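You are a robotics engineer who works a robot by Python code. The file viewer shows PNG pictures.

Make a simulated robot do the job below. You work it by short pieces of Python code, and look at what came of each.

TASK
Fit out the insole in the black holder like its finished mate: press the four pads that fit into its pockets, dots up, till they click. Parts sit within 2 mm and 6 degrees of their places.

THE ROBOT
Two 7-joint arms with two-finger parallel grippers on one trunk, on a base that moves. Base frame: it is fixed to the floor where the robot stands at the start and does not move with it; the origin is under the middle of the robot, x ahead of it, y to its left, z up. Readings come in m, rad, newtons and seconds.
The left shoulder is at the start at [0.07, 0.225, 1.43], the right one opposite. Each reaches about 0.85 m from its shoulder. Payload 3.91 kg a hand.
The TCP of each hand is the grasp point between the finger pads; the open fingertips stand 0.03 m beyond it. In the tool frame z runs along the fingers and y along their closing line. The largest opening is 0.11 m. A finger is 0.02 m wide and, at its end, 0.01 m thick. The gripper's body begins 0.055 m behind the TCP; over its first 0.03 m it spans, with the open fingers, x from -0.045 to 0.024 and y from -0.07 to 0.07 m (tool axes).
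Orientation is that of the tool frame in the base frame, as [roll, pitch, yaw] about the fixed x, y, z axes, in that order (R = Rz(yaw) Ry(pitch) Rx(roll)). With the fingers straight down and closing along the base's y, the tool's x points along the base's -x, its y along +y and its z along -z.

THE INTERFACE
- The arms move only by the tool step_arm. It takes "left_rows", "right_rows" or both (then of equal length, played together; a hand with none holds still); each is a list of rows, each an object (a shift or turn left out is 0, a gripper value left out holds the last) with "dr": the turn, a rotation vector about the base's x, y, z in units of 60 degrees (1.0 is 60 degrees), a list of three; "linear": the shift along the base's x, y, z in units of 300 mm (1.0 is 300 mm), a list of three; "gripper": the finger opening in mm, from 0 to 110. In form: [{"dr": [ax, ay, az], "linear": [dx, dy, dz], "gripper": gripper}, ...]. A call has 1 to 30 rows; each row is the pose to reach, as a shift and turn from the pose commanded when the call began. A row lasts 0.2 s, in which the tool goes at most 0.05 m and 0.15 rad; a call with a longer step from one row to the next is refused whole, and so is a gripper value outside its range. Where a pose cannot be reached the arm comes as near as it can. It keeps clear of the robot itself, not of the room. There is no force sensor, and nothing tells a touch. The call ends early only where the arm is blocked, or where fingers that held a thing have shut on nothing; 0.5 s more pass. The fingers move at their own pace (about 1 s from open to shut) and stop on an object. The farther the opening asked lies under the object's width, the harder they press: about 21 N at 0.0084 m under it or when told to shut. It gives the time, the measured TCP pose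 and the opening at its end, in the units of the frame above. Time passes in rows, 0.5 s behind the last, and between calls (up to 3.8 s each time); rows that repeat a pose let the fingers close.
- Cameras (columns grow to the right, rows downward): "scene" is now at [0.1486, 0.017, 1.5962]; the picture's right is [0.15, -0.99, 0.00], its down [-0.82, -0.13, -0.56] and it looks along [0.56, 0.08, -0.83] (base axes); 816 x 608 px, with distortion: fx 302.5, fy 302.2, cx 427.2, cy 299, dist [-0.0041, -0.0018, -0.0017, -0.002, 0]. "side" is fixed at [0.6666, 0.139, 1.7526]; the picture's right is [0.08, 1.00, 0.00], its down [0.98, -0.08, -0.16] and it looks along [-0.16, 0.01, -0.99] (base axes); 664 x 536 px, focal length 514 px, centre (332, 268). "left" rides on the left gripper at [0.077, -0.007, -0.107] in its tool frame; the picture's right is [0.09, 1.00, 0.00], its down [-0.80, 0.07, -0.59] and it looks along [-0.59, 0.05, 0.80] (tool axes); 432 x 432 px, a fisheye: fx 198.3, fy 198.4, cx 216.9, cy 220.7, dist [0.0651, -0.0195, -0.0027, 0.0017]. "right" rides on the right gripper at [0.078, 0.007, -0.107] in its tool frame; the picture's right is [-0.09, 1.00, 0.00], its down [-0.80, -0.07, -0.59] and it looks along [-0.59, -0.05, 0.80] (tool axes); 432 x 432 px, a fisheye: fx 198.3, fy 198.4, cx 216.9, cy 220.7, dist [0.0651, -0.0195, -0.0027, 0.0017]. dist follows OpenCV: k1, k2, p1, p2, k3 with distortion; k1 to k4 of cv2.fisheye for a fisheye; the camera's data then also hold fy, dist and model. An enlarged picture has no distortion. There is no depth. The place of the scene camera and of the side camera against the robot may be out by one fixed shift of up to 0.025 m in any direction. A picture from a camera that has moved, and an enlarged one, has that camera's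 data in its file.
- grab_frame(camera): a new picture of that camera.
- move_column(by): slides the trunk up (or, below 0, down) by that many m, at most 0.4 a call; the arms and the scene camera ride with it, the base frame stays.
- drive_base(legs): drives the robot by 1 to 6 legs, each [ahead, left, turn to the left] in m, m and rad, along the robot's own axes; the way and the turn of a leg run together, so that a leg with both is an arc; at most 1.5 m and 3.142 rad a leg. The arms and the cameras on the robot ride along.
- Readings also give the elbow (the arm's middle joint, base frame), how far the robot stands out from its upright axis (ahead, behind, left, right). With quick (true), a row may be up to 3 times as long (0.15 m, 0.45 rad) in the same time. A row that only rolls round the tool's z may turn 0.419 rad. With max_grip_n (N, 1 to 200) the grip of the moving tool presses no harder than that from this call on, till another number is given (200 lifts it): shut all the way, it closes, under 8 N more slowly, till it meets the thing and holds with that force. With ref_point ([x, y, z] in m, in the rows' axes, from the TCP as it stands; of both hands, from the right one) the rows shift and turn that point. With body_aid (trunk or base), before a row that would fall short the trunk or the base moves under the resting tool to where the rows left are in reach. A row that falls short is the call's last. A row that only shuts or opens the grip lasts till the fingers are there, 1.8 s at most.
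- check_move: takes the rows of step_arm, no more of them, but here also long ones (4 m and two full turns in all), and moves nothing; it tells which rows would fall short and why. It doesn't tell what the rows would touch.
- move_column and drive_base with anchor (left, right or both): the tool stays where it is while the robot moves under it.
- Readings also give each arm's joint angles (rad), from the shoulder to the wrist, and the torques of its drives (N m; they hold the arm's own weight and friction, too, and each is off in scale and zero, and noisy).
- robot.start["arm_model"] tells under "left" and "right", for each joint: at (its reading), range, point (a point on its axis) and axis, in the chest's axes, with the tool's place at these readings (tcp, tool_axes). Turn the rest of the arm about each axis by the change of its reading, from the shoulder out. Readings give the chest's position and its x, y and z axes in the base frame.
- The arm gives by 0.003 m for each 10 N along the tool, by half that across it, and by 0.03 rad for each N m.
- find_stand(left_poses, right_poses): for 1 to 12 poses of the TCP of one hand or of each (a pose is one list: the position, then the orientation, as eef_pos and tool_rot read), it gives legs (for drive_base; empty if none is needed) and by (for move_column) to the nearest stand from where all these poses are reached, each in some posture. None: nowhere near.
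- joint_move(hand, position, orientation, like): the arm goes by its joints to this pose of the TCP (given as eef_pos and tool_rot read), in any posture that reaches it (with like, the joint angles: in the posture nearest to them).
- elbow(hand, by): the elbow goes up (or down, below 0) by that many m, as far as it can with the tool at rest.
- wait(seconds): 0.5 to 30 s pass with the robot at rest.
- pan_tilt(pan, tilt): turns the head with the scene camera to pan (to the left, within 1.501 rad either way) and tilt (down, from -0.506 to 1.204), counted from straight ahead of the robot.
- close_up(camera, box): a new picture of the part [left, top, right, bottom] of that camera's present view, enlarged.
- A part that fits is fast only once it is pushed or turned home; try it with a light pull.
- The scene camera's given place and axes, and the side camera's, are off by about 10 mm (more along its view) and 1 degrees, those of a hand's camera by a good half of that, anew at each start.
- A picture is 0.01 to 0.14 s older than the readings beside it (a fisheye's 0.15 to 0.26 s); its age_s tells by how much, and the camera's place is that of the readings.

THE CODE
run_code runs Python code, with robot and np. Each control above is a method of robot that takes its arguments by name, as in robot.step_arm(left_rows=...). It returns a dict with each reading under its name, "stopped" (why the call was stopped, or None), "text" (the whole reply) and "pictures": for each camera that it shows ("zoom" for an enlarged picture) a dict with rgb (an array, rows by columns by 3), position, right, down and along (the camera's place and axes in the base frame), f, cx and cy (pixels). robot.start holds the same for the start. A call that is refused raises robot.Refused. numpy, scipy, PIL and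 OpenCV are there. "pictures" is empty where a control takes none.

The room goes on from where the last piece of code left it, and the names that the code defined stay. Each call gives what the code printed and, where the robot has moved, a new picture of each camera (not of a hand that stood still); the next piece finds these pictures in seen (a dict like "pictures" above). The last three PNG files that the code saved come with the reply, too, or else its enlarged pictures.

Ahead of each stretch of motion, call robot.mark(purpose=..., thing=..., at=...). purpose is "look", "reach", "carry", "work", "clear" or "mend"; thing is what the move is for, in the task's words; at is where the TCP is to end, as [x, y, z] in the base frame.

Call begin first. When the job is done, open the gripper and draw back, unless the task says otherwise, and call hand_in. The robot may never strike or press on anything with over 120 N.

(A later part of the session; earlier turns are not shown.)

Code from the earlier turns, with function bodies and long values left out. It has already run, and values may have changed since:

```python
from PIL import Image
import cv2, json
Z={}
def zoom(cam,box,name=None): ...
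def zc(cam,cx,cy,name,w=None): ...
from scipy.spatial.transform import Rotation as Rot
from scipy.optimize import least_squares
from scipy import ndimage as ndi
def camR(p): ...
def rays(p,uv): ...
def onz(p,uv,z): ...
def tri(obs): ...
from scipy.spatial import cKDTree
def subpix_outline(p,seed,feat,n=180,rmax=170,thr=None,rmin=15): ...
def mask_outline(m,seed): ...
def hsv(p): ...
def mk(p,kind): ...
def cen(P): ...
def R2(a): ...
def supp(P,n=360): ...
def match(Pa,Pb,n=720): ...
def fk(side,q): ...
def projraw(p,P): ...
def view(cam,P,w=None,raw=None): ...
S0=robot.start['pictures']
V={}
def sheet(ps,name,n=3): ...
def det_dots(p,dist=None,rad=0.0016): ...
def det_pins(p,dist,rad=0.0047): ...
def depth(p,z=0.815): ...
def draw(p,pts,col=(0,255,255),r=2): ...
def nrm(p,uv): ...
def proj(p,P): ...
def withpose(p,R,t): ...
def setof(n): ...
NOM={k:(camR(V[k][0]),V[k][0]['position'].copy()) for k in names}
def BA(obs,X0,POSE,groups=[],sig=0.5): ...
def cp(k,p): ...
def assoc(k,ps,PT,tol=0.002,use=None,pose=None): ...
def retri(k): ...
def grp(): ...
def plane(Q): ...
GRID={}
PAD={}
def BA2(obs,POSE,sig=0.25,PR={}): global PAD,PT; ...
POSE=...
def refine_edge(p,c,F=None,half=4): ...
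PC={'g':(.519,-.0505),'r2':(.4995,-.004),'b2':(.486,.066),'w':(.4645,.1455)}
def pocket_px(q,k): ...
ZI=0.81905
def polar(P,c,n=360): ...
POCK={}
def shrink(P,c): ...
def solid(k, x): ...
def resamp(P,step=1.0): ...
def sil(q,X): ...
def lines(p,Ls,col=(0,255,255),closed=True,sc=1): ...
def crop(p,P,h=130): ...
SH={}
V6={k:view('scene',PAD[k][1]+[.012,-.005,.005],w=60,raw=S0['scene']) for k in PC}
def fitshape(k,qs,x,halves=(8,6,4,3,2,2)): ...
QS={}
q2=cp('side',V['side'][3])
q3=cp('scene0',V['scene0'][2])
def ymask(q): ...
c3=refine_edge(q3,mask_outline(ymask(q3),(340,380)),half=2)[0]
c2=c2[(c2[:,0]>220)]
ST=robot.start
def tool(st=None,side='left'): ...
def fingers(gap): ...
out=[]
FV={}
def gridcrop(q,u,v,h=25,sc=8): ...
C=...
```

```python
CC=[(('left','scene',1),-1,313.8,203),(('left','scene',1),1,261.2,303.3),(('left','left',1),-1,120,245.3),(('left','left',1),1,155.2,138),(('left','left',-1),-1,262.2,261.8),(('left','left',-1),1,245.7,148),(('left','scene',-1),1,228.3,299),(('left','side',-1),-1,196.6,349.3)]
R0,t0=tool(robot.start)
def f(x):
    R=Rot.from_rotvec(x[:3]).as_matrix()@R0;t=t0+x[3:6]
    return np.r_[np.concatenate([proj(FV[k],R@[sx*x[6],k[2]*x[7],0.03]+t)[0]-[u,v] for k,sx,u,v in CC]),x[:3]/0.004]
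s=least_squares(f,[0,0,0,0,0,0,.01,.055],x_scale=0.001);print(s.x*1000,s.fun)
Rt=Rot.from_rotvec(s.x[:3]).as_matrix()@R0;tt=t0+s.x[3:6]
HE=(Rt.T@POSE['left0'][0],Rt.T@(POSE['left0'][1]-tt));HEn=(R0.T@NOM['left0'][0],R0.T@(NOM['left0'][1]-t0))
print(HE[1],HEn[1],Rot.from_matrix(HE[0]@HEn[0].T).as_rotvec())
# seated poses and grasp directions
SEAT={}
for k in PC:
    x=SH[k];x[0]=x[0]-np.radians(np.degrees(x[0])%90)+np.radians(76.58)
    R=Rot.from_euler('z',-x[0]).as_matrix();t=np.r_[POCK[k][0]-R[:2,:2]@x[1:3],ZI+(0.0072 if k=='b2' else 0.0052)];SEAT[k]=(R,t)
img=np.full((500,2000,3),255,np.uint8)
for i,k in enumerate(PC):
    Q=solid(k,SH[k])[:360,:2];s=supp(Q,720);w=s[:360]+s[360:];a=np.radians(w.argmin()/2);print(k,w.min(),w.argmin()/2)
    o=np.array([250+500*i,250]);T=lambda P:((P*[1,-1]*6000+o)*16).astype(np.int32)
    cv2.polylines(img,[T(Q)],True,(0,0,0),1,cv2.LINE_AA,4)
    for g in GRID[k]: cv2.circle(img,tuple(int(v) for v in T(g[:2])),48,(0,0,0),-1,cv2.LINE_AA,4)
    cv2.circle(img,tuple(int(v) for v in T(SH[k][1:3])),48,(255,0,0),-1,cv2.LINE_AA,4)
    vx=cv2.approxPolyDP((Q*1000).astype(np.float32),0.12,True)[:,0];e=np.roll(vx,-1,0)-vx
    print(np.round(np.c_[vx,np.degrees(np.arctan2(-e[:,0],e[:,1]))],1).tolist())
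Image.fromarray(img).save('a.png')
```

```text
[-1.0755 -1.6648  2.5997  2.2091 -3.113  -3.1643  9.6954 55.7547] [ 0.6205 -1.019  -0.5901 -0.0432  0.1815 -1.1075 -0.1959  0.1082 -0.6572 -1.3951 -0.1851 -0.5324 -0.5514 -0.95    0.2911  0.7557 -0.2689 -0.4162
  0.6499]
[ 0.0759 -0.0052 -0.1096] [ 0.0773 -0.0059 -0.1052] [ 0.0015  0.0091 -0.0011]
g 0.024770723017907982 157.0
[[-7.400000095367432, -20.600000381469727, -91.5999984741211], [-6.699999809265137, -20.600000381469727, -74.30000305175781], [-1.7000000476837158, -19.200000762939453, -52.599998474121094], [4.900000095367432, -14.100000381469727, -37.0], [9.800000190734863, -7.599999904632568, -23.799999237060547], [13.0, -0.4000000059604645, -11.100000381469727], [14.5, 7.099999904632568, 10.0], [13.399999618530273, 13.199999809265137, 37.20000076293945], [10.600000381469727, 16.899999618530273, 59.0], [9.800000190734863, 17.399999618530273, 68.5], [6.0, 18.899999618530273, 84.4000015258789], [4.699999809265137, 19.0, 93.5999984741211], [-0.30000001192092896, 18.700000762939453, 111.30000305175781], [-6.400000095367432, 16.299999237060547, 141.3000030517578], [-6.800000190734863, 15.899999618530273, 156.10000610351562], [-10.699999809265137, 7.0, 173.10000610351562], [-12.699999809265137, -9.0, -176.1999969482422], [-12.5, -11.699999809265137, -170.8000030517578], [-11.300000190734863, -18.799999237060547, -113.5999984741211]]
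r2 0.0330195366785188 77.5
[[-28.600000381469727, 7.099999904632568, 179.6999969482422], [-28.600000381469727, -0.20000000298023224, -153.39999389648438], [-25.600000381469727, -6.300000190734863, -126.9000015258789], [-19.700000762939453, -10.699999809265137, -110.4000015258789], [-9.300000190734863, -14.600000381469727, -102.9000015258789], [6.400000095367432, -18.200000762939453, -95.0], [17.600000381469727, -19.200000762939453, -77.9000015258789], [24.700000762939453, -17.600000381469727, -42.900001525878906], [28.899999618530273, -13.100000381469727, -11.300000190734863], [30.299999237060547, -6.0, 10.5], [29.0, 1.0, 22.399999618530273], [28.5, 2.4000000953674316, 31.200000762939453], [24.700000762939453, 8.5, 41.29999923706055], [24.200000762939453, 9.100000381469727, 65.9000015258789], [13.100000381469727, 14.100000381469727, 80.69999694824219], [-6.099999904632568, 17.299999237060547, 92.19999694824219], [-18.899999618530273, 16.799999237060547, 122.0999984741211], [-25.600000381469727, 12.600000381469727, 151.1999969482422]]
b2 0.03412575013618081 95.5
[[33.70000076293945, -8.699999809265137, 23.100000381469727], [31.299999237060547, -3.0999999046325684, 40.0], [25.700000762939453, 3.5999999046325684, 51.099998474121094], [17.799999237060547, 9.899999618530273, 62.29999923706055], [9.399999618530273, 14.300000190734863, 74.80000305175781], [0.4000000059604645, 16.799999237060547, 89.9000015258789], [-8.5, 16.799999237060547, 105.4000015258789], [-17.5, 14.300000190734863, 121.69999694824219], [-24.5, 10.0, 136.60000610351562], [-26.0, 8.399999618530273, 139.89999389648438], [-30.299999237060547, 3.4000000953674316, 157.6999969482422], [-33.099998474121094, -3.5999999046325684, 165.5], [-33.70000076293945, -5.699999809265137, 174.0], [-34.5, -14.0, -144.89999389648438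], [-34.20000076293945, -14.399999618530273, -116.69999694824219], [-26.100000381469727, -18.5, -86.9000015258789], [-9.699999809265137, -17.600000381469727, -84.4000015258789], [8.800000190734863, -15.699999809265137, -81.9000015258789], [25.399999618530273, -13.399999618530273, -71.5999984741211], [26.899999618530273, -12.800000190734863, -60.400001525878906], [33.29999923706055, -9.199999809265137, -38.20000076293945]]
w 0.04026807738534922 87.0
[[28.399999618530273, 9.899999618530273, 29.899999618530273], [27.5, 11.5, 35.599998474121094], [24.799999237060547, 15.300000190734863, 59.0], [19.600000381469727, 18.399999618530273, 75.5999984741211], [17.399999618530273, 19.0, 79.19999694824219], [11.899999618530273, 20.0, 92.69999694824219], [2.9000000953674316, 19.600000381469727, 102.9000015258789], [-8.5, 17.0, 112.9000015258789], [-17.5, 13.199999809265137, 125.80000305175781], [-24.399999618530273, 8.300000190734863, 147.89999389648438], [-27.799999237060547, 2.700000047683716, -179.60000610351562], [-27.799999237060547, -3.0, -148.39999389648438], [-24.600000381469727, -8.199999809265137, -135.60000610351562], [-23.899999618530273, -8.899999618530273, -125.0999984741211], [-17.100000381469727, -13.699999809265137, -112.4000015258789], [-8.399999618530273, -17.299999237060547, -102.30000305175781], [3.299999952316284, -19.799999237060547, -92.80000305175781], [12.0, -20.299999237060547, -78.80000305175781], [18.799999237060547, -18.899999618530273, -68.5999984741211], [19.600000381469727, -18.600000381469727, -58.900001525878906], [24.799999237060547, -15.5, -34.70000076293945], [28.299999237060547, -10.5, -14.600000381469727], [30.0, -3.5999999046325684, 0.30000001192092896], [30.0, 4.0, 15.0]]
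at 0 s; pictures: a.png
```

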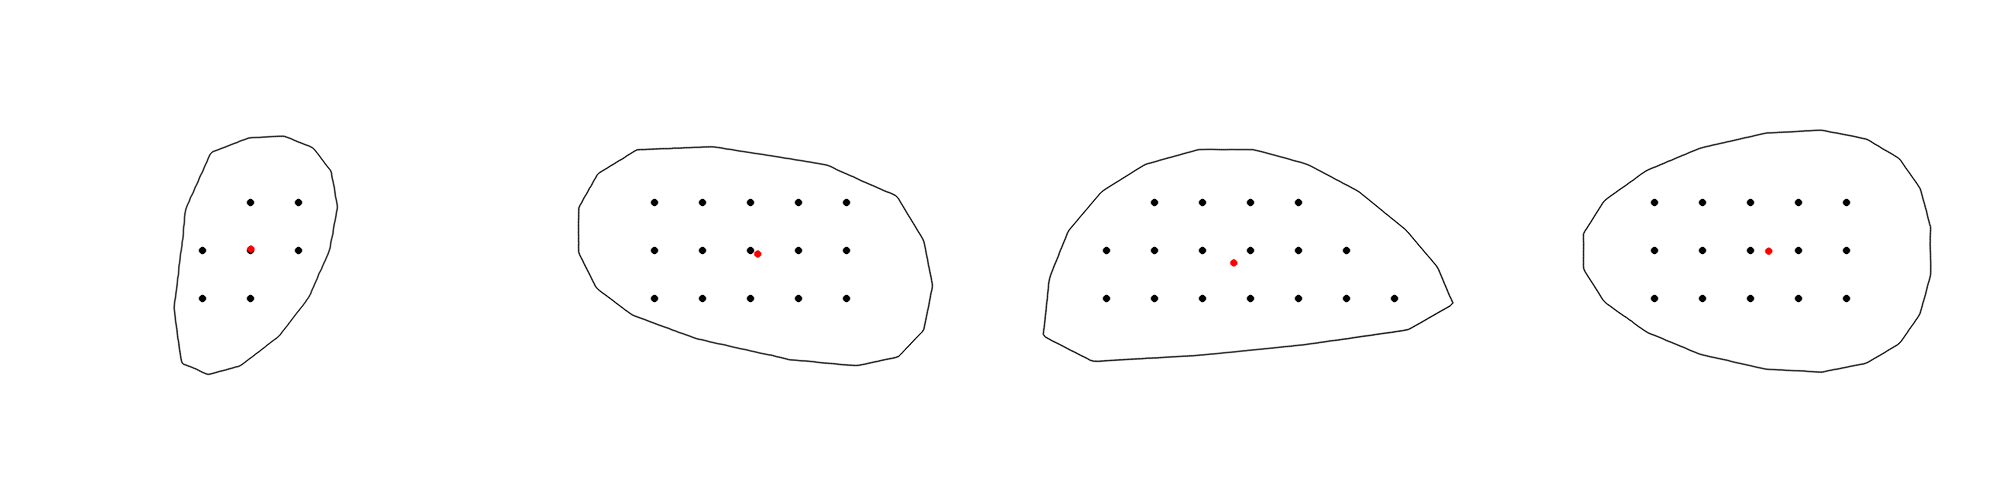

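```python
HEL=HE
R,t=tool(robot.start,'right');P=R@[0,-0.058,0.022]+t
FV['right','right',-1]=cp('right0',view('right',P,w=72,raw=cp('right0',S0['right'])))
u=proj(FV['right','right',-1],np.array([[-.01,-.0565,.029],[.01,-.0565,.029]])@R.T+t);print(u)
C=[(('right','right',1),145,262),(('right','right',1),154,158),(('right','right',-1),int(u[0,0]),int(u[0,1])),(('right','right',-1),int(u[1,0]),int(u[1,1])),(('right','scene',1),229,293),(('right','side',1),205,340)]
print(C)
sheet([gridcrop(FV[k],u,v) for k,u,v in C]+[FV['right','right',-1]],'a.png',4)
print('wall',onz(cp('side',S0['side']),[[422,0],[470,152]],0)@np.array([[.972,-.232],[.232,.972],[0,0]]))
print('wall,legs',onz(cp('scene0',Z['s_under']),[[92,415],[648,322],[125,373]],0)@np.array([[.972,-.232],[.232,.972],[0,0]]))
```

```text
[[274.023  246.7254]
 [235.5479 139.1622]]
[(('right', 'right', 1), 145, 262), (('right', 'right', 1), 154, 158), (('right', 'right', -1), 274, 246), (('right', 'right', -1), 235, 139), (('right', 'scene', 1), 229, 293), (('right', 'side', 1), 205, 340)]
wall [[-0.4742  0.7163]
 [ 0.1458  0.6844]]
wall,legs [[ 0.3909  0.7484]
 [ 0.4565 -0.2328]
 [ 0.4537  0.7044]]
at 0 s; pictures: a.png
```

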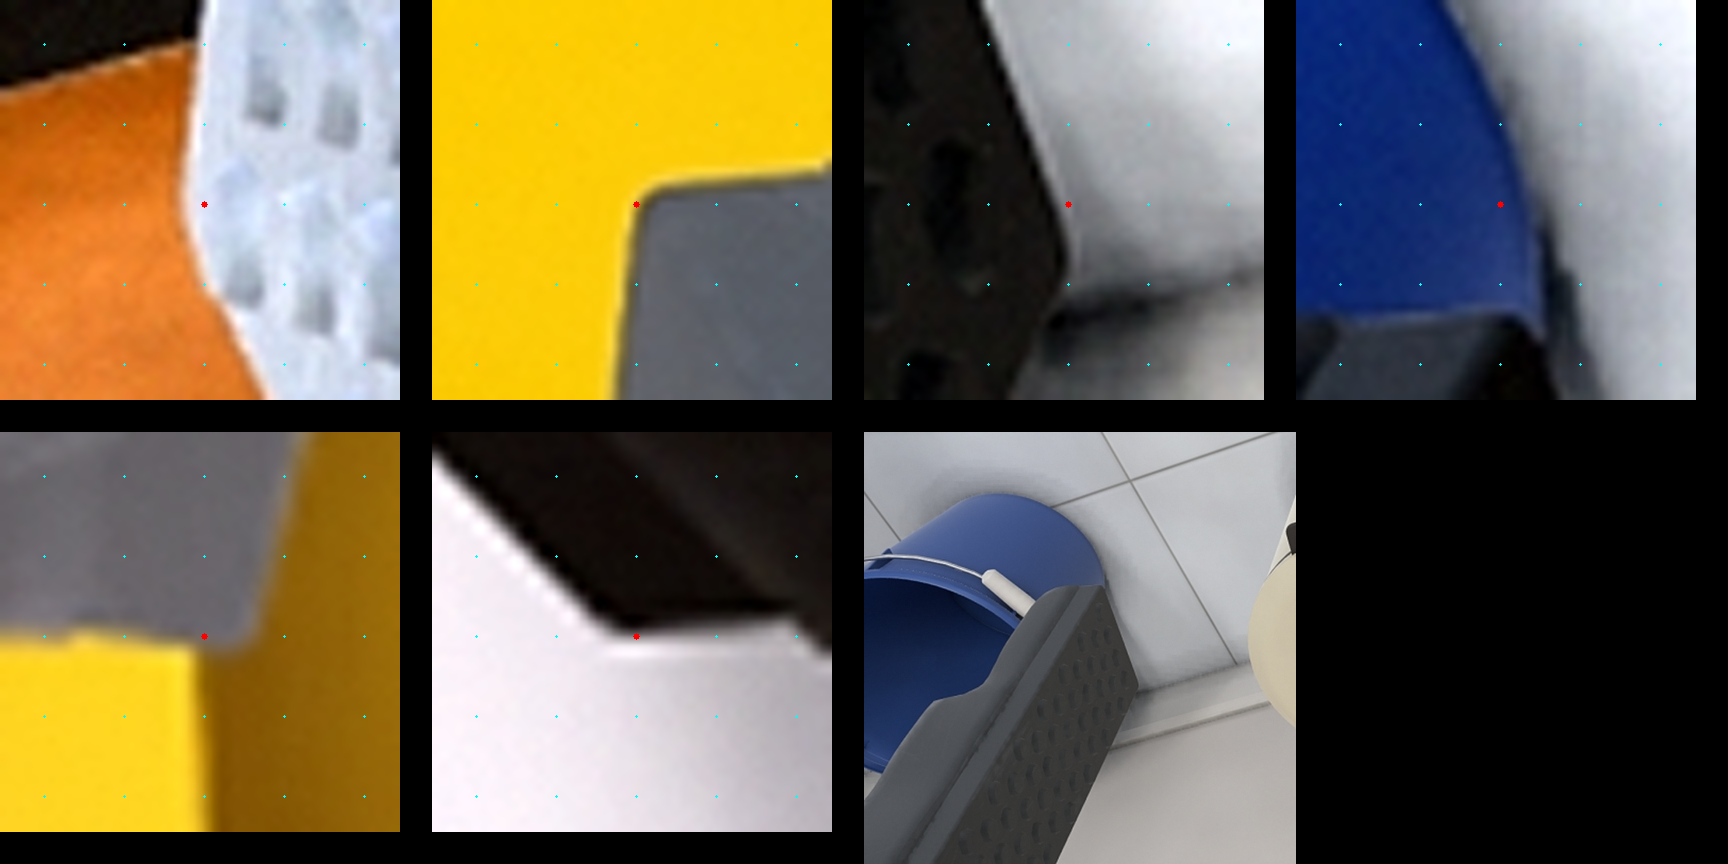

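```python
def mkfk(side):
    m=robot.start['arm_model'][side];ax=np.array(m['axis']);ax/=np.linalg.norm(ax,axis=1)[:,None];pt=np.array(m['point']);at=np.array(m['at']);tcp=np.array(m['tcp']);TA=np.array(m['tool_axes']).T
    K=[np.array([[0,-a[2],a[1]],[a[2],0,-a[0]],[-a[1],a[0],0]]) for a in ax];K2=[k@k for k in K];I=np.eye(3)
    def f(q):
        R=I;t=np.zeros(3);P=[];A=[]
        for i in range(7):
            P.append(R@pt[i]+t);A.append(R@ax[i]);d=q[i]-at[i];Ri=I+np.sin(d)*K[i]+(1-np.cos(d))*K2[i];t=t+R@(pt[i]-Ri@pt[i]);R=R@Ri
        p=R@tcp+t;P=np.array(P);A=np.array(A);return p,R@TA,P,np.r_[np.cross(A,p-P).T,A.T]
    return f,np.array(m['range'])
FK,RG=mkfk('left')
def Rz(a): return Rot.from_euler('z',a).as_matrix()
def ikbest(p,R,q):
    q=np.array(q,float)
    for it in range(150):
        pp,RR,P,J=FK(q);e=np.r_[p-pp,Rot.from_matrix(R@RR.T).as_rotvec()]
        Ji=J.T@np.linalg.inv(J@J.T+1e-4*np.eye(6));g=np.exp(-(q-RG[:,0])/0.25)-np.exp(-(RG[:,1]-q)/0.25)
        dq=Ji@e+(np.eye(7)-Ji@J)@(g/(np.linalg.norm(g)+1e-9))*0.15*(1-it/150);q=np.clip(q+dq/max(1,np.abs(dq).max()/0.3),RG[:,0]-(0.5*(np.arange(7)!=3)),RG[:,1]+.5)
    return q,np.linalg.norm(e),np.minimum(q-RG[:,0],RG[:,1]-q).min(),P[3]
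# grasp frames in the pad frame: tool x direction (deg), place along the tangent, depth of the tips under the dots
def graspT(k,xdeg,along,dep):
    ex=np.array([np.cos(np.radians(xdeg)),np.sin(np.radians(xdeg)),0]);ez=np.array([0,0,-1.]);ey=np.cross(ez,ex)
    Q=solid(k,SH[k])[:360];y=Q@ey;return np.stack([ex,ey,ez],1),ex*along+ey*(y.max()+y.min())/2+np.array([0,0,0.03-dep]),np.ptp(y)
def mul(A,B): return A[0]@B[0],A[0]@B[1]+A[1]
def inv(A): return A[0].T,-A[0].T@A[1]
def phi(R): return np.degrees(np.arctan2(R[1,0],R[0,0]))%360
GR={'g':graspT('g',79+180,-0.003,0.0058),'g_':graspT('g',79,0.003,0.0058),'r2':graspT('r2',-11,0.004,0.0058),'r2_':graspT('r2',169,-0.004,0.0058),'b2':graspT('b2',185,0.003,0.007),'b2_':graspT('b2',5,-0.003,0.007),'w':graspT('w',180,-0.007,0.0058)}
nT=np.array([.972,.232]);tT=np.array([-.232,.972])
def test(nn,tau,h,dz,keys=None):
    c=np.r_[nn*nT+tau*tT,1.4296+dz];C=inv((Rz(h),c));print('stand',nn,tau,h,dz,c)
    for g in keys or GR:
        k=g.strip('_');s=''
        for T in (mul(PAD[k],GR[g]),mul(SEAT[k],GR[g])):
            R,p=mul(C,T);rs=[ikbest(p,R,[0.8,0.7,-0.7,1.4,-0.7,-0.9,q7]) for q7 in (-1.5,1.5)];q,e,m,el=max(rs,key=lambda r:r[2]-100*r[1])
            s+=f' | phi {phi(T[0]):.0f} e {e:.3f} m {m:.2f} q {np.round(q,1)} elz {el[2]+c[2]:.2f}'
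        print(g,s)
test(0.145,-0.22,-0.2,-0.15);test(0.145,-0.26,-0.15,-0.17)
```

```text
stand 0.145 -0.22 -0.2 -0.15 [ 0.192  -0.1802  1.2796]
g  | phi 221 e 0.000 m 0.48 q [ 0.6  0.4  0.5  0.8 -0.5 -1.5  0.8] elz 1.07 | phi 182 e 0.000 m 0.27 q [-0.4  0.2 -0.3  2.2  0.5 -1.7  0.1] elz 1.01
g_  | phi 41 e 0.000 m 0.53 q [ 0.6  0.5  0.5  0.7 -0.7 -1.5 -2.2] elz 1.08 | phi 2 e 0.000 m 0.36 q [ 1.3  0.9 -2.   2.1 -1.1 -0.4 -0.2] elz 1.23
r2  | phi 149 e 0.000 m 0.27 q [ 1.5  0.7 -2.1  1.3 -1.2 -0.   1.8] elz 1.25 | phi 2 e 0.000 m 0.29 q [ 1.1  1.2 -1.8  2.2 -1.1 -0.5 -0.4] elz 1.22
r2_  | phi 329 e 0.000 m 0.28 q [ 1.5  0.7 -2.1  1.3 -1.2 -0.  -1.3] elz 1.25 | phi 182 e 0.000 m 0.26 q [ 0.9  1.2 -1.5  2.2 -1.2 -0.5  2.7] elz 1.20
b2  | phi 118 e 0.000 m 0.38 q [ 1.4  0.6 -2.   0.9 -1.1  0.2  1. ] elz 1.24 | phi 288 e 0.000 m 0.25 q [ 0.3  1.5 -1.1  2.3 -1.1 -0.5 -2. ] elz 1.24
b2_  | phi 298 e 0.000 m 0.40 q [ 1.4  0.6 -2.   0.9 -1.1  0.3 -2.1] elz 1.24 | phi 108 e 0.000 m 0.25 q [ 0.3  1.5 -1.   2.3 -1.1 -0.5  1.2] elz 1.24
w  | phi 241 e 0.000 m 0.25 q [ 0.6  0.5  0.6  0.7 -0.6 -1.8  1. ] elz 1.08 | phi 283 e 0.000 m 0.26 q [-0.   1.8 -1.   2.3 -0.6 -0.3 -2.3] elz 1.34
stand 0.145 -0.26 -0.15 -0.17 [ 0.2013 -0.2191  1.2596]
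g  | phi 221 e 0.000 m 0.46 q [ 0.7  0.5  0.5  0.8 -0.4 -1.5  0.7] elz 1.06 | phi 182 e 0.000 m 0.22 q [-0.5  0.2 -0.2  2.3  0.5 -1.8 -0. ] elz 0.99
g_  | phi 41 e 0.000 m 0.52 q [ 0.7  0.5  0.4  0.6 -0.7 -1.5 -2.2] elz 1.08 | phi 2 e 0.000 m 0.30 q [ 1.4  1.1 -2.   2.2 -1.2 -0.4 -0.3] elz 1.22
r2  | phi 149 e 0.000 m 0.26 q [ 1.5  0.8 -2.1  1.3 -1.2 -0.   1.8] elz 1.25 | phi 2 e 0.000 m 0.24 q [ 1.   1.3 -1.6  2.3 -1.2 -0.5 -0.5] elz 1.20
r2_  | phi 329 e 0.000 m 0.26 q [ 1.6  0.7 -2.1  1.3 -1.2 -0.  -1.4] elz 1.25 | phi 182 e 0.000 m 0.24 q [ 0.9  1.3 -1.4  2.3 -1.2 -0.5  2.6] elz 1.20
b2  | phi 118 e 0.000 m 0.36 q [ 1.5  0.7 -2.   0.9 -1.1  0.3  0.9] elz 1.23 | phi 288 e 0.000 m 0.21 q [ 0.1  1.6 -0.7  2.3 -1.  -0.4 -2.1] elz 1.25
b2_  | phi 298 e 0.000 m 0.38 q [ 1.5  0.7 -2.1  0.9 -1.1  0.3 -2.2] elz 1.23 | phi 108 e 0.000 m 0.21 q [ 0.   1.6 -0.7  2.3 -1.  -0.4  1.1] elz 1.25
w  | phi 241 e 0.000 m 0.26 q [ 0.7  0.6  0.5  0.6 -0.5 -1.8  0.9] elz 1.08 | phi 283 e 0.000 m 0.26 q [ 0.   1.9 -1.   2.3 -0.6 -0.2 -2.4] elz 1.35
at 0 s; pictures: none, as the robot has not moved
```

```python
def up(T,d): return T[0],T[1]+np.array([0,0,d])
def back(T,d): return T[0],T[1]-T[0][:,2]*d
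def mkrow(T,T0,g=None):
    r={'dr':(Rot.from_matrix(T[0]@T0[0].T).as_rotvec()/np.radians(60)).tolist(),'linear':((T[1]-T0[1])/0.3).tolist()}
    if g is not None: r['gripper']=float(g)
    return r
def lerp(A,B,s): return Rot.from_rotvec(Rot.from_matrix(B[0]@A[0].T).as_rotvec()*s).as_matrix()@A[0],A[1]+(B[1]-A[1])*s
def chk(nn,tau,h,dz,seq):
    c=np.r_[nn*nT+tau*tT,dz];C=mul((np.eye(3),np.array([.004,.003,0])),inv((Rz(h),c)));Ts=[]
    for g in seq:
        k=g.strip('_');A=mul(PAD[k],GR[g]);B=mul(SEAT[k],GR[g]);Ts+=[up(A,.04),A,up(A,.04),up(B,.04),B,up(B,.04)]
    r=robot.check_move(left_rows=[mkrow(mul(C,T),tool()) for T in Ts]);print((nn,tau,h,dz,seq),r['text'],'\n')
chk(0.145,-0.22,-0.2,-0.15,['g','b2','w','r2_'])
chk(0.145,-0.22,-0.2,-0.15,['r2','b2_','g','w'])
chk(0.145,-0.22,-0.2,-0.12,['r2','b2_','g','w'])
chk(0.145,-0.22,-0.2,-0.15,['r2','g_','b2_','w'])
```

```text
(0.145, -0.22, -0.2, -0.15, ['g', 'b2', 'w', 'r2_']) left hand would fall short: row 10, 11, 12, 13, 14, 16, 17, 18, 19, 20, 21, 22 (row 10: joint 5, 7 at its end (1 is at the shoulder); short by 0.14 m and 1.222 rad; another posture of the arm reaches the last pose; with body_aid the robot looks for a place from which the rows are in reach) 

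(0.145, -0.22, -0.2, -0.15, ['r2', 'b2_', 'g', 'w']) left hand would fall short: row 7, 8, 9, 10, 20, 22, 23, 24 (row 7: joint 5, 7 at its end (1 is at the shoulder); short by 0.072 m and 1.134 rad; another posture of the arm reaches the last pose; with body_aid the robot looks for a place from which the rows are in reach) 

(0.145, -0.22, -0.2, -0.12, ['r2', 'b2_', 'g', 'w']) left hand would fall short: row 7, 8, 9, 10, 20, 22, 23, 24 (row 7: joint 5, 7 at its end (1 is at the shoulder); short by 0.064 m and 1.03 rad; another posture of the arm reaches the last pose; with body_aid the robot looks for a place from which the rows are in reach) 

(0.145, -0.22, -0.2, -0.15, ['r2', 'g_', 'b2_', 'w']) left hand would fall short: row 13, 14, 15, 16, 20, 22, 23, 24 (row 13: joint 5, 7 at its end (1 is at the shoulder); short by 0.071 m and 1.152 rad; another posture of the arm reaches the last pose; with body_aid the robot looks for a place from which the rows are in reach)
at 0 s; pictures: scene, side
```

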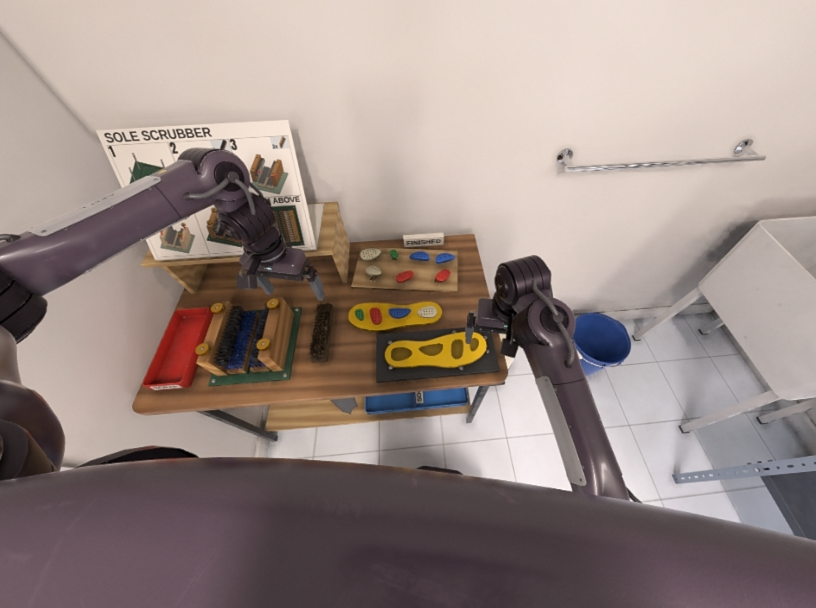

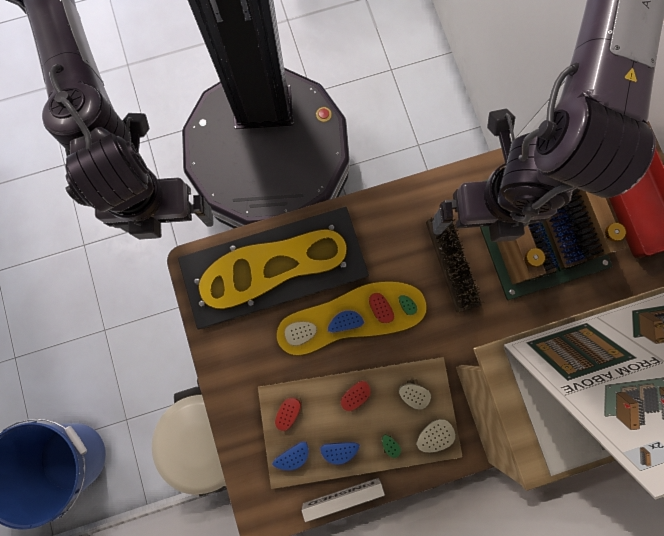

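```python
def unwrap(rows):
    prev=np.zeros(3)
    for r in rows:
        v=np.array(r['dr']);n=np.linalg.norm(v)
        if n>1e-6:
            v=min([v,v-6*v/n,v+6*v/n],key=lambda w:np.linalg.norm(w-prev))
        r['dr']=v.tolist();prev=v
    return rows
GR['w_']=graspT('w',-90,0.0,0.0058)
def chk(nn,tau,h,dz,seq):
    c=np.r_[nn*nT+tau*tT,dz];C=mul((np.eye(3),np.array([.004,.003,0])),inv((Rz(h),c)));Ts=[]
    for g in seq:
        k=g.strip('_');A=mul(PAD[k],GR[g]);B=mul(SEAT[k],GR[g])
        if Ts: Ts+=[lerp(Ts[-1],up(A,.04),.5)]
        Ts+=[up(A,.04),A,lerp(up(A,.04),up(B,.04),.5),up(B,.04),B]
    r=robot.check_move(left_rows=unwrap([mkrow(mul(C,T),tool()) for T in Ts]));print((nn,tau,h,dz,seq),r['text'],'\n')
chk(0.145,-0.22,-0.2,-0.15,['r2','b2_','g_','w'])
chk(0.145,-0.22,-0.2,-0.15,['r2','b2_','g_','w_'])
chk(0.145,-0.22,-0.2,-0.15,['g','r2','w_','b2_'])
chk(0.145,-0.16,-0.2,-0.15,['g','r2','w','b2_'])
chk(0.145,-0.12,-0.25,-0.15,['g','r2','w','b2_'])
chk(0.145,-0.18,-0.2,-0.12,['g','r2','w_','b2_'])
```

```text
(0.145, -0.22, -0.2, -0.15, ['r2', 'b2_', 'g_', 'w']) left hand would fall short: row 19, 20, 21 (row 19: joint 3, 7 at its end (1 is at the shoulder); short by 0.065 m and 0.367 rad; another posture of the arm reaches the last pose; with body_aid the robot looks for a place from which the rows are in reach) 

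(0.145, -0.22, -0.2, -0.15, ['r2', 'b2_', 'g_', 'w_']) every row is in reach 

(0.145, -0.22, -0.2, -0.15, ['g', 'r2', 'w_', 'b2_']) every row is in reach 

(0.145, -0.16, -0.2, -0.15, ['g', 'r2', 'w', 'b2_']) left hand would fall short: row 4, 13, 14, 15 (row 4: joint 5, 7 at its end (1 is at the shoulder); short by 0.042 m and 0.07 rad; another posture of the arm reaches the last pose; with body_aid the robot looks for a place from which the rows are in reach) 

(0.145, -0.12, -0.25, -0.15, ['g', 'r2', 'w', 'b2_']) left hand would fall short: row 4, 5, 13, 14, 15 (row 4: joint 5, 7 at its end (1 is at the shoulder); short by 0.086 m and 0.14 rad; another posture of the arm reaches the last pose; with body_aid the robot looks for a place from which the rows are in reach) 

(0.145, -0.18, -0.2, -0.12, ['g', 'r2', 'w_', 'b2_']) every row is in reach
at 0 s; pictures: scene, side
```

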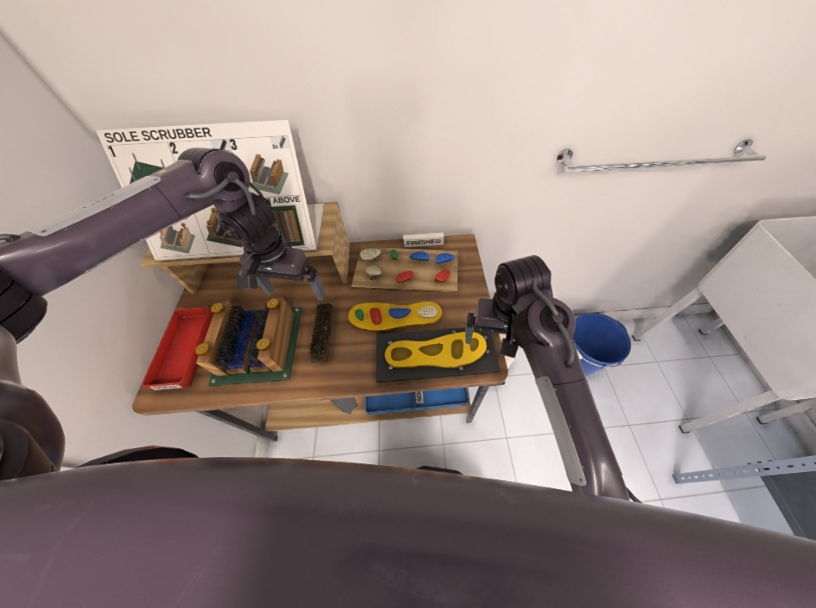

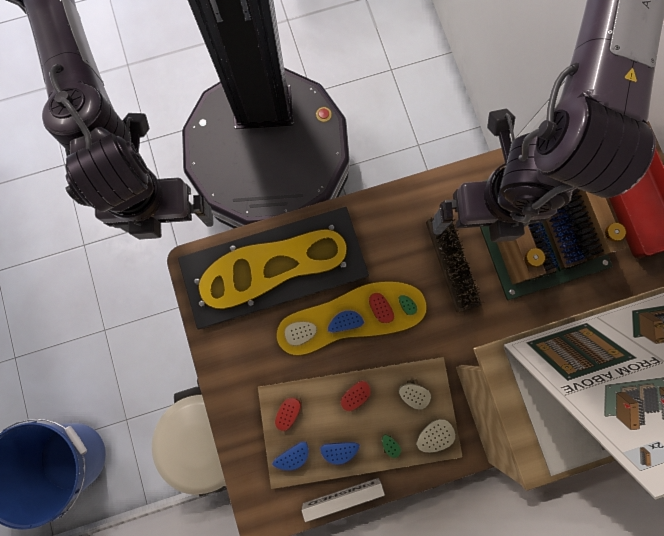

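```python
import pickle
chk(0.135,-0.23,-0.2,-0.15,['g','r2','w_','b2_'])
robot.mark(purpose='reach',thing='green pad',at=[0.74,0.085,1.06])
ST=robot.drive_base(legs=[[0.2085,-0.173,-0.2]]);print(ST['text'])
```

```text
(0.135, -0.23, -0.2, -0.15, ['g', 'r2', 'w_', 'b2_']) left hand would fall short: row 13, 14 (row 13: joint 3 at its end (1 is at the shoulder); short by 0.007 m and 0.017 rad; another posture of the arm reaches the last pose; with body_aid the robot looks for a place from which the rows are in reach) 

time: 2.5
left_eef_pos: [0.7385, 0.0747, 1.0593]
left_tool_rot: [-3.141, -0.003, 2.937]
left_finger_gap: 0.1098
left_joint angles: [1.066, 1.072, -1.208, 1.484, -1.463, -0.225, 1.927]
left_joint torques: [12.51, 6.58, 6.87, 0.83, 0.04, 0.07, -0.09]
left_elbow: [0.4956, 0.2315, 1.359]
right_eef_pos: [0.6033, -0.3599, 1.0257]
right_tool_rot: [-3.14, -0.004, 2.936]
right_finger_gap: 0.1101
right_joint angles: [0.059, -0.052, -0.349, 1.791, -0.101, -1.864, 0.449]
right_joint torques: [6.62, -4.31, -0.6, 7.86, 0.09, -0.09, -0.02]
right_elbow: [0.2528, -0.4176, 1.136]
trunk travel left (down, up): [-0.925, 0.015]
robot x, y, heading: [0.1912, -0.1987, -0.202]
stands out: [0.54, 0.265, 0.55, 0.282]
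chest position: [0.196, -0.1964, 1.4293]
chest axes: [[0.979, -0.2036, -0.0045], [0.2036, 0.979, -0.0008], [0.0045, -0.0001, 1.0]]
head pan, tilt: [0.154, 0.97]
at 2 s; pictures: scene, right, left, side
```

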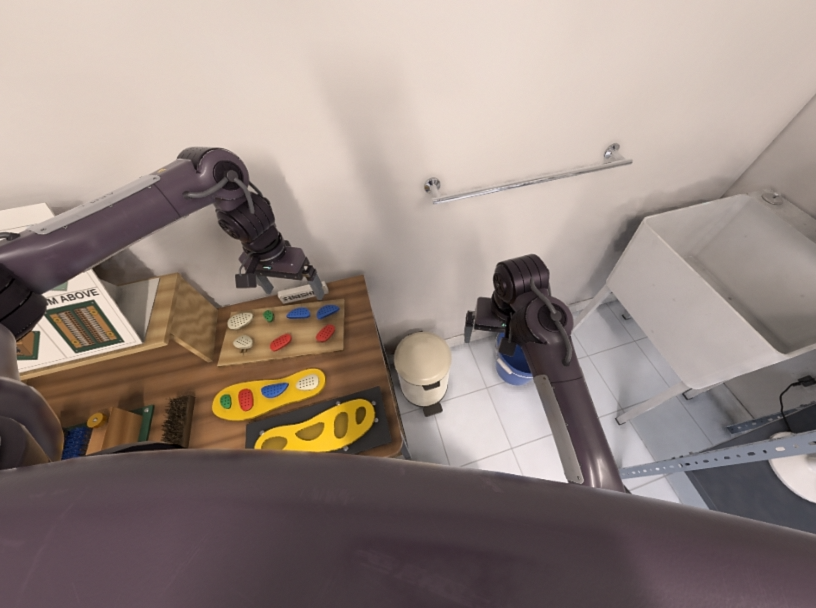

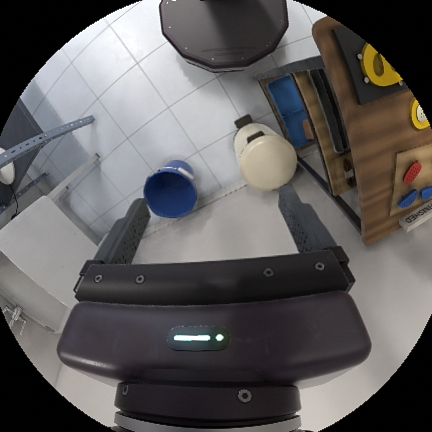

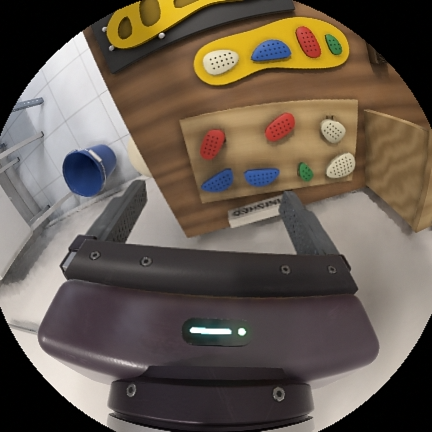

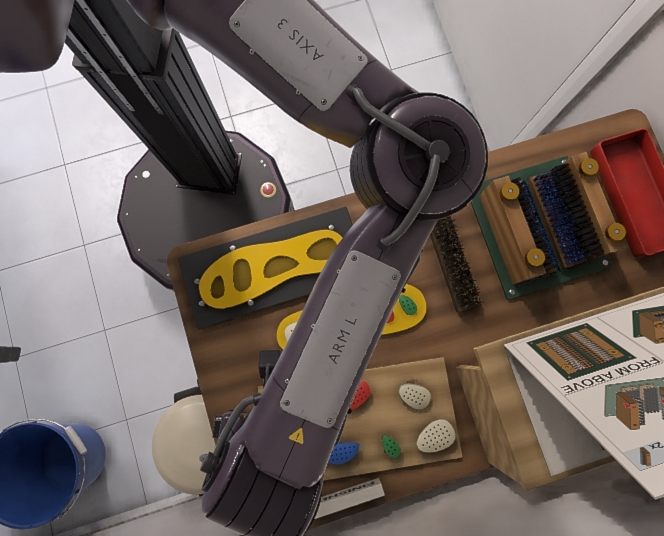

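```python
OFF=(np.eye(3),np.array([0.002,-0.003,-0.003]))  # world-side rotation, and shift of the TCP, true minus reading
def true_tool(st=None):
    R,t=tool(st);return OFF[0]@R,t+OFF[1]
def hand_views(objs,pose):
    raw=withpose(robot.grab_frame(camera='left')['pictures']['left'],*pose);out={}
    for k,X in objs.items():
        c=(X-pose[1])@pose[0]
        if c[:,2].min()<0.02: continue
        u=projraw(raw,X);m=(u.min(0)+u.max(0))/2
        if m[1]>255 or np.hypot(*(m-[217,221]))>200: continue
        w=max(72,np.ptp(u,axis=0).max()*1.25+16);m=np.clip(m,w/2,432-w/2)
        try: p=zoom('left',[float(v) for v in (m[0]-w/2,m[1]-w/2,m[0]+w/2,m[1]+w/2)])
        except robot.Refused as e: continue
        d=c[:,2].mean();p['dots']=det_dots(p,d);p['pins']=det_pins(p,d);out[k]=p
    return out
def dotsW(k,T=None):
    R,t=T or PAD[k];return GRID[k]@R.T+t
def boxW(k,T=None):
    R,t=T or PAD[k];return (solid(k,SH[k])[::10] if k in SH else GRID[k]*1.5)@R.T+t
def rimW(k): return np.c_[POCK[k][1]+POCK[k][0],np.full(360,ZI)]
def pert(T,x): return Rot.from_rotvec(x[:3]).as_matrix()@T[0],T[1]+x[3:6]
def pairs(q,X,tol):
    if len(q['dots'])==0: return np.zeros(0,int),np.zeros(0,int),np.zeros(0)
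    w=X-q['position'];L=np.linalg.norm(w,axis=1);e,j=cKDTree(rays(q,q['dots'])).query(w/L[:,None]);e=e*L;i=np.nonzero(e<tol)[0];return i,j[i],e[i]
def rim_obs(q,k,half):
    u=proj(q,rimW(k));F=q['rgb'].astype(float);e,g,n=refine_edge(q,u,F[...,0],half);n=n*np.sign(((u-u.mean(0))*n).sum(1))[:,None]
    col=lambda U:np.stack([ndi.map_coordinates(F[...,i],[U[:,1],U[:,0]],order=1,mode='constant') for i in range(3)],1)
    a,b=col(e+3*n),col(e-2.5*n);yel=lambda c:(c[:,2]<0.55*c[:,0])&(c[:,1]>0.68*c[:,0])&(c[:,1]<0.98*c[:,0])
    ok=yel(a)&yel(b)&(b[:,0]<0.8*a[:,0])&(a[:,0]>130);ok=ndi.binary_erosion(ok,iterations=3,border_value=1);i=np.nonzero(ok)[0][::3]
    return i,e[i],n[i]
def pnp(vs,pose,search=0.007,verbose=True,prior=(0.02,0.01)):
    dk=[k for k in vs if k in PAD];rk=[k for k in vs if k.startswith('P_')]
    if search and dk:
        best=None;g=np.arange(-search,search+1e-6,0.001)
        pre=[(dotsW(k),cKDTree(rays(withpose(vs[k],*pose),vs[k]['dots']))) for k in dk if len(vs[k]['dots'])]
        for d in np.array(np.meshgrid(g,g,g[::2])).reshape(3,-1).T:
            s=0
            for X,tr in pre:
                w=X-pose[1]-d;L=np.linalg.norm(w,axis=1);s+=np.minimum(tr.query(w/L[:,None])[0]*L,0.003).sum()
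            s+=np.linalg.norm(d)
            if best is None or s<best[0]: best=(s,d)
        pose=(pose[0],pose[1]+best[1])
    p0=pose
    for tol,hf in ((0.0025,12),(0.0012,5),(0.0006,3)):
        D=[];E=[]
        for k in dk:
            q=withpose(vs[k],*pose);X=dotsW(k);i,j,e=pairs(q,X,tol)
            if len(i): D.append((k,X[i],q['dots'][j]))
        for k in rk:
            i,e,n=rim_obs(withpose(vs[k],*pose),k[2:],hf)
            if len(i): E.append((k,rimW(k[2:])[i],e,n))
        def f(x):
            T=pert(p0,x)
            return np.concatenate([(proj(withpose(vs[k],*T),X)-u).ravel()/0.3 for k,X,u in D]+[((proj(withpose(vs[k],*T),X)-e)*n).sum(1)/0.5 for k,X,e,n in E]+[x[:3]/prior[0],x[3:]/prior[1]])
        s=least_squares(f,np.zeros(6),x_scale=0.001,loss='soft_l1');pose=pert(p0,s.x)
    if verbose: print(' pnp',[(k,len(X),round(float(np.sqrt(((proj(withpose(vs[k],*pose),X)-u)**2).mean())),2)) for k,X,u in D],[(k,len(X),round(float(np.sqrt((((proj(withpose(vs[k],*pose),X)-e)*n).sum(1)**2).mean())),2)) for k,X,e,n in E])
    return pose
STATIC=list(PAD);EMPTY=list(PC);LOG=[]
def locate(search=0.005,static=None):
    global OFF,VS,CAM
    pose=mul(true_tool(),HE)
    objs={k:boxW(k) for k in (STATIC if static is None else static)};objs.update({'P_'+k:rimW(k)[::10] for k in EMPTY})
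    VS=hand_views(objs,pose);CAM=pnp(VS,pose,search);T=mul(CAM,inv(HE));R,t=tool()
    OFF=(T[0]@R.T,T[1]-t);LOG.append((tool(),CAM,ST['left_joint angles']));print(' true-reading: mm',np.round(OFF[1]*1000,2),'mrad',np.round(Rot.from_matrix(OFF[0]).as_rotvec()*1000,1));return T
locate(0.007)
sheet([draw(withpose(p,*CAM),proj(withpose(p,*CAM),dotsW(k) if k in PAD else rimW(k[2:])[::6]),r=1.2) for k,p in VS.items()],'a.png',4)
```

```text
pnp [('w', 15, 0.07), ('g', 7, 0.17), ('r1', 15, 0.09), ('r2', 15, 0.14), ('b2', 17, 0.21), ('b1', 17, 0.04), ('W', 27, 0.06), ('mb', 17, 0.1), ('mw', 15, 0.05)] []
 true-reading: mm [ 2.73  1.69 -1.81] mrad [-4.  -1.3  4.5]
at 2 s; pictures: a.png
```

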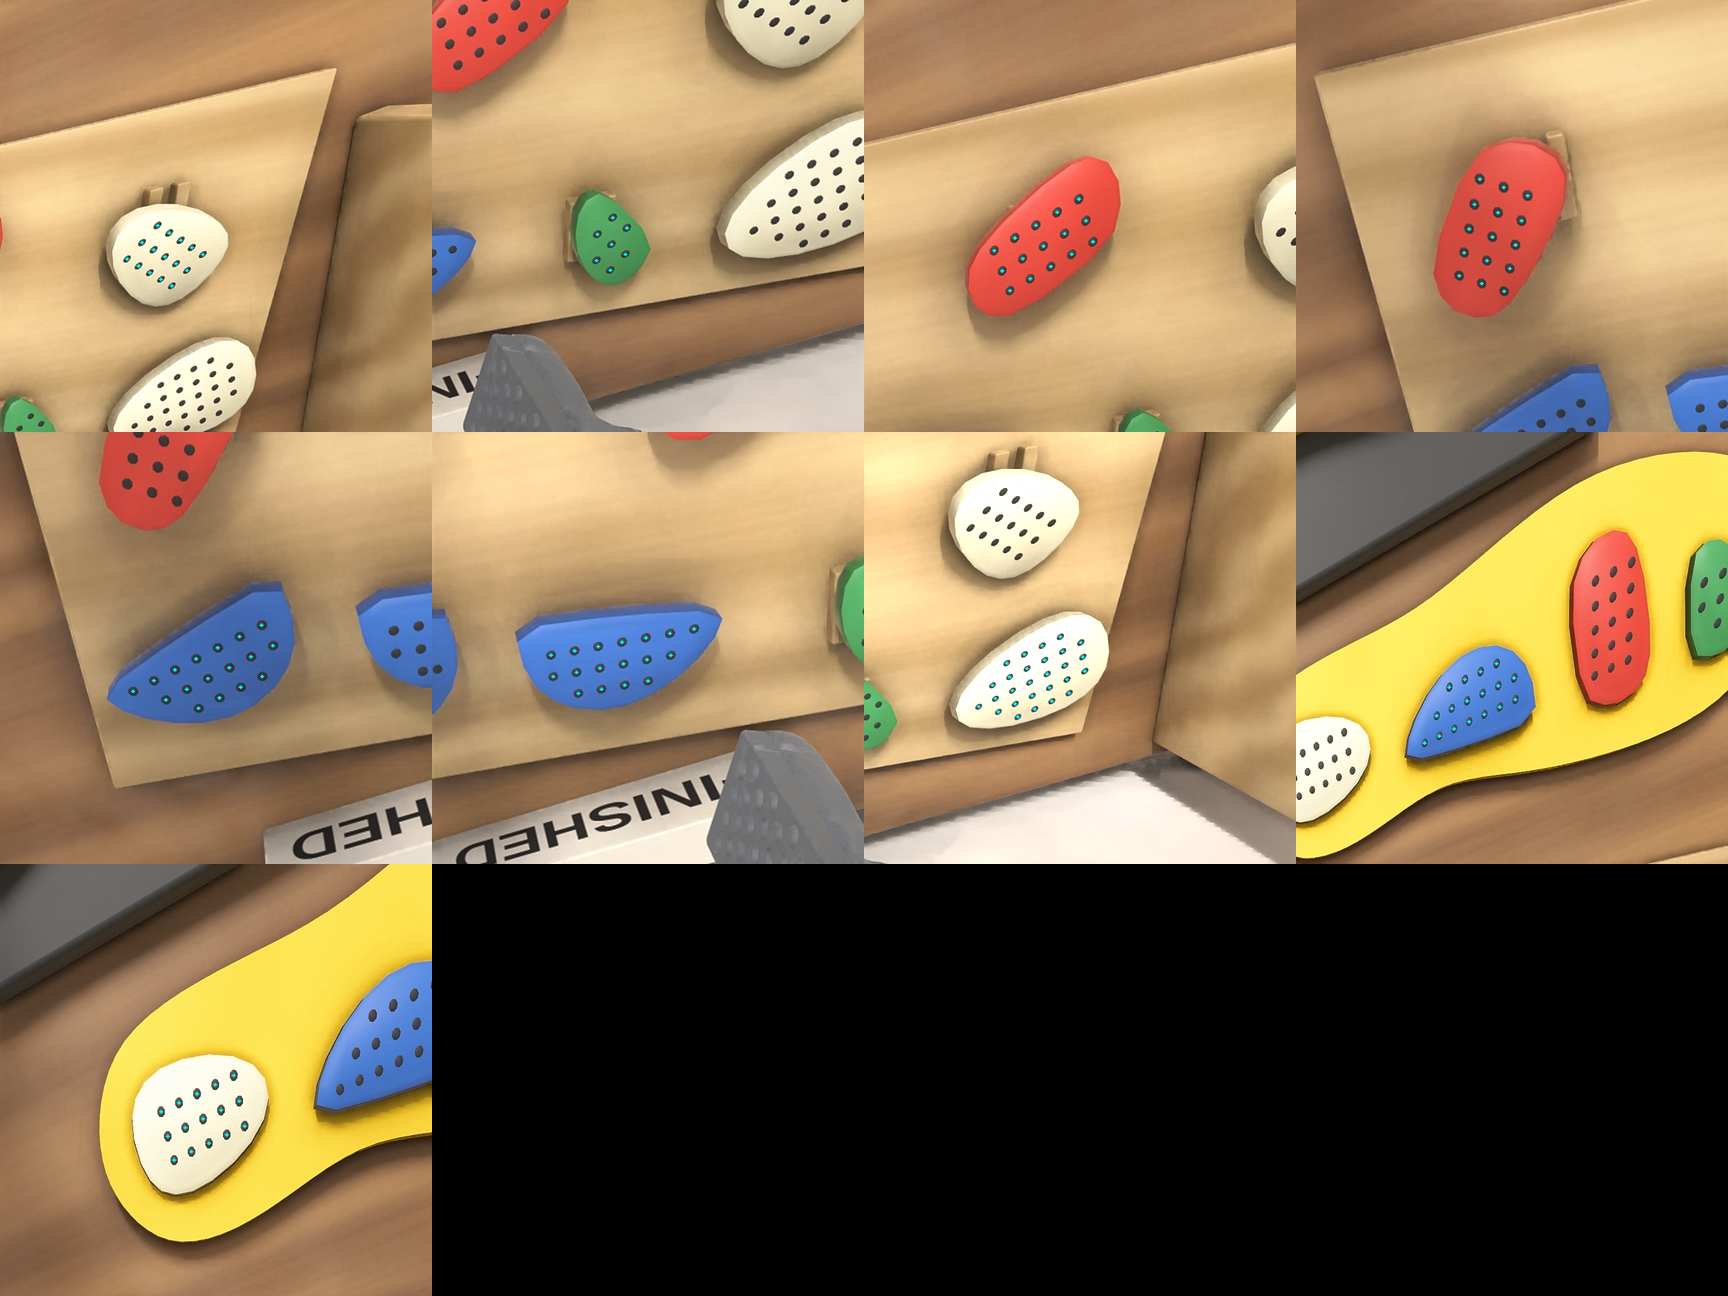

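```python
def chk2(dz,seq):
    Ts=[]
    for g in seq:
        k=g.strip('_');A=mul(PAD[k],GR[g]);B=mul(SEAT[k],GR[g])
        if Ts: Ts+=[lerp(Ts[-1],up(A,.04),.5)]
        Ts+=[up(back(A,0.015),.03),A,lerp(up(A,.04),up(B,.04),.5),up(B,.03),up(B,-0.01)]
    r=robot.check_move(left_rows=unwrap([mkrow(up(T,-dz),tool()) for T in Ts]));print((dz,seq),r['text'],'\n')
for dz in (-0.15,-0.165,-0.18,-0.195): chk2(dz,['g','r2','w_','b2_'])
chk2(-0.18,['r2','w_','b2_','g'])
```

```text
(-0.15, ['g', 'r2', 'w_', 'b2_']) left hand would fall short: row 14 (row 14: joint 3 at its end (1 is at the shoulder); short by 0.044 m and 0.0 rad; another posture of the arm reaches the last pose; with body_aid the robot looks for a place from which the rows are in reach) 

(-0.165, ['g', 'r2', 'w_', 'b2_']) left hand would fall short: row 14 (row 14: joint 3 at its end (1 is at the shoulder); short by 0.022 m and 0.0 rad; another posture of the arm reaches the last pose; with body_aid the robot looks for a place from which the rows are in reach) 

(-0.18, ['g', 'r2', 'w_', 'b2_']) every row is in reach 

(-0.195, ['g', 'r2', 'w_', 'b2_']) every row is in reach 

(-0.18, ['r2', 'w_', 'b2_', 'g']) every row is in reach
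at 2 s; pictures: scene, side
```

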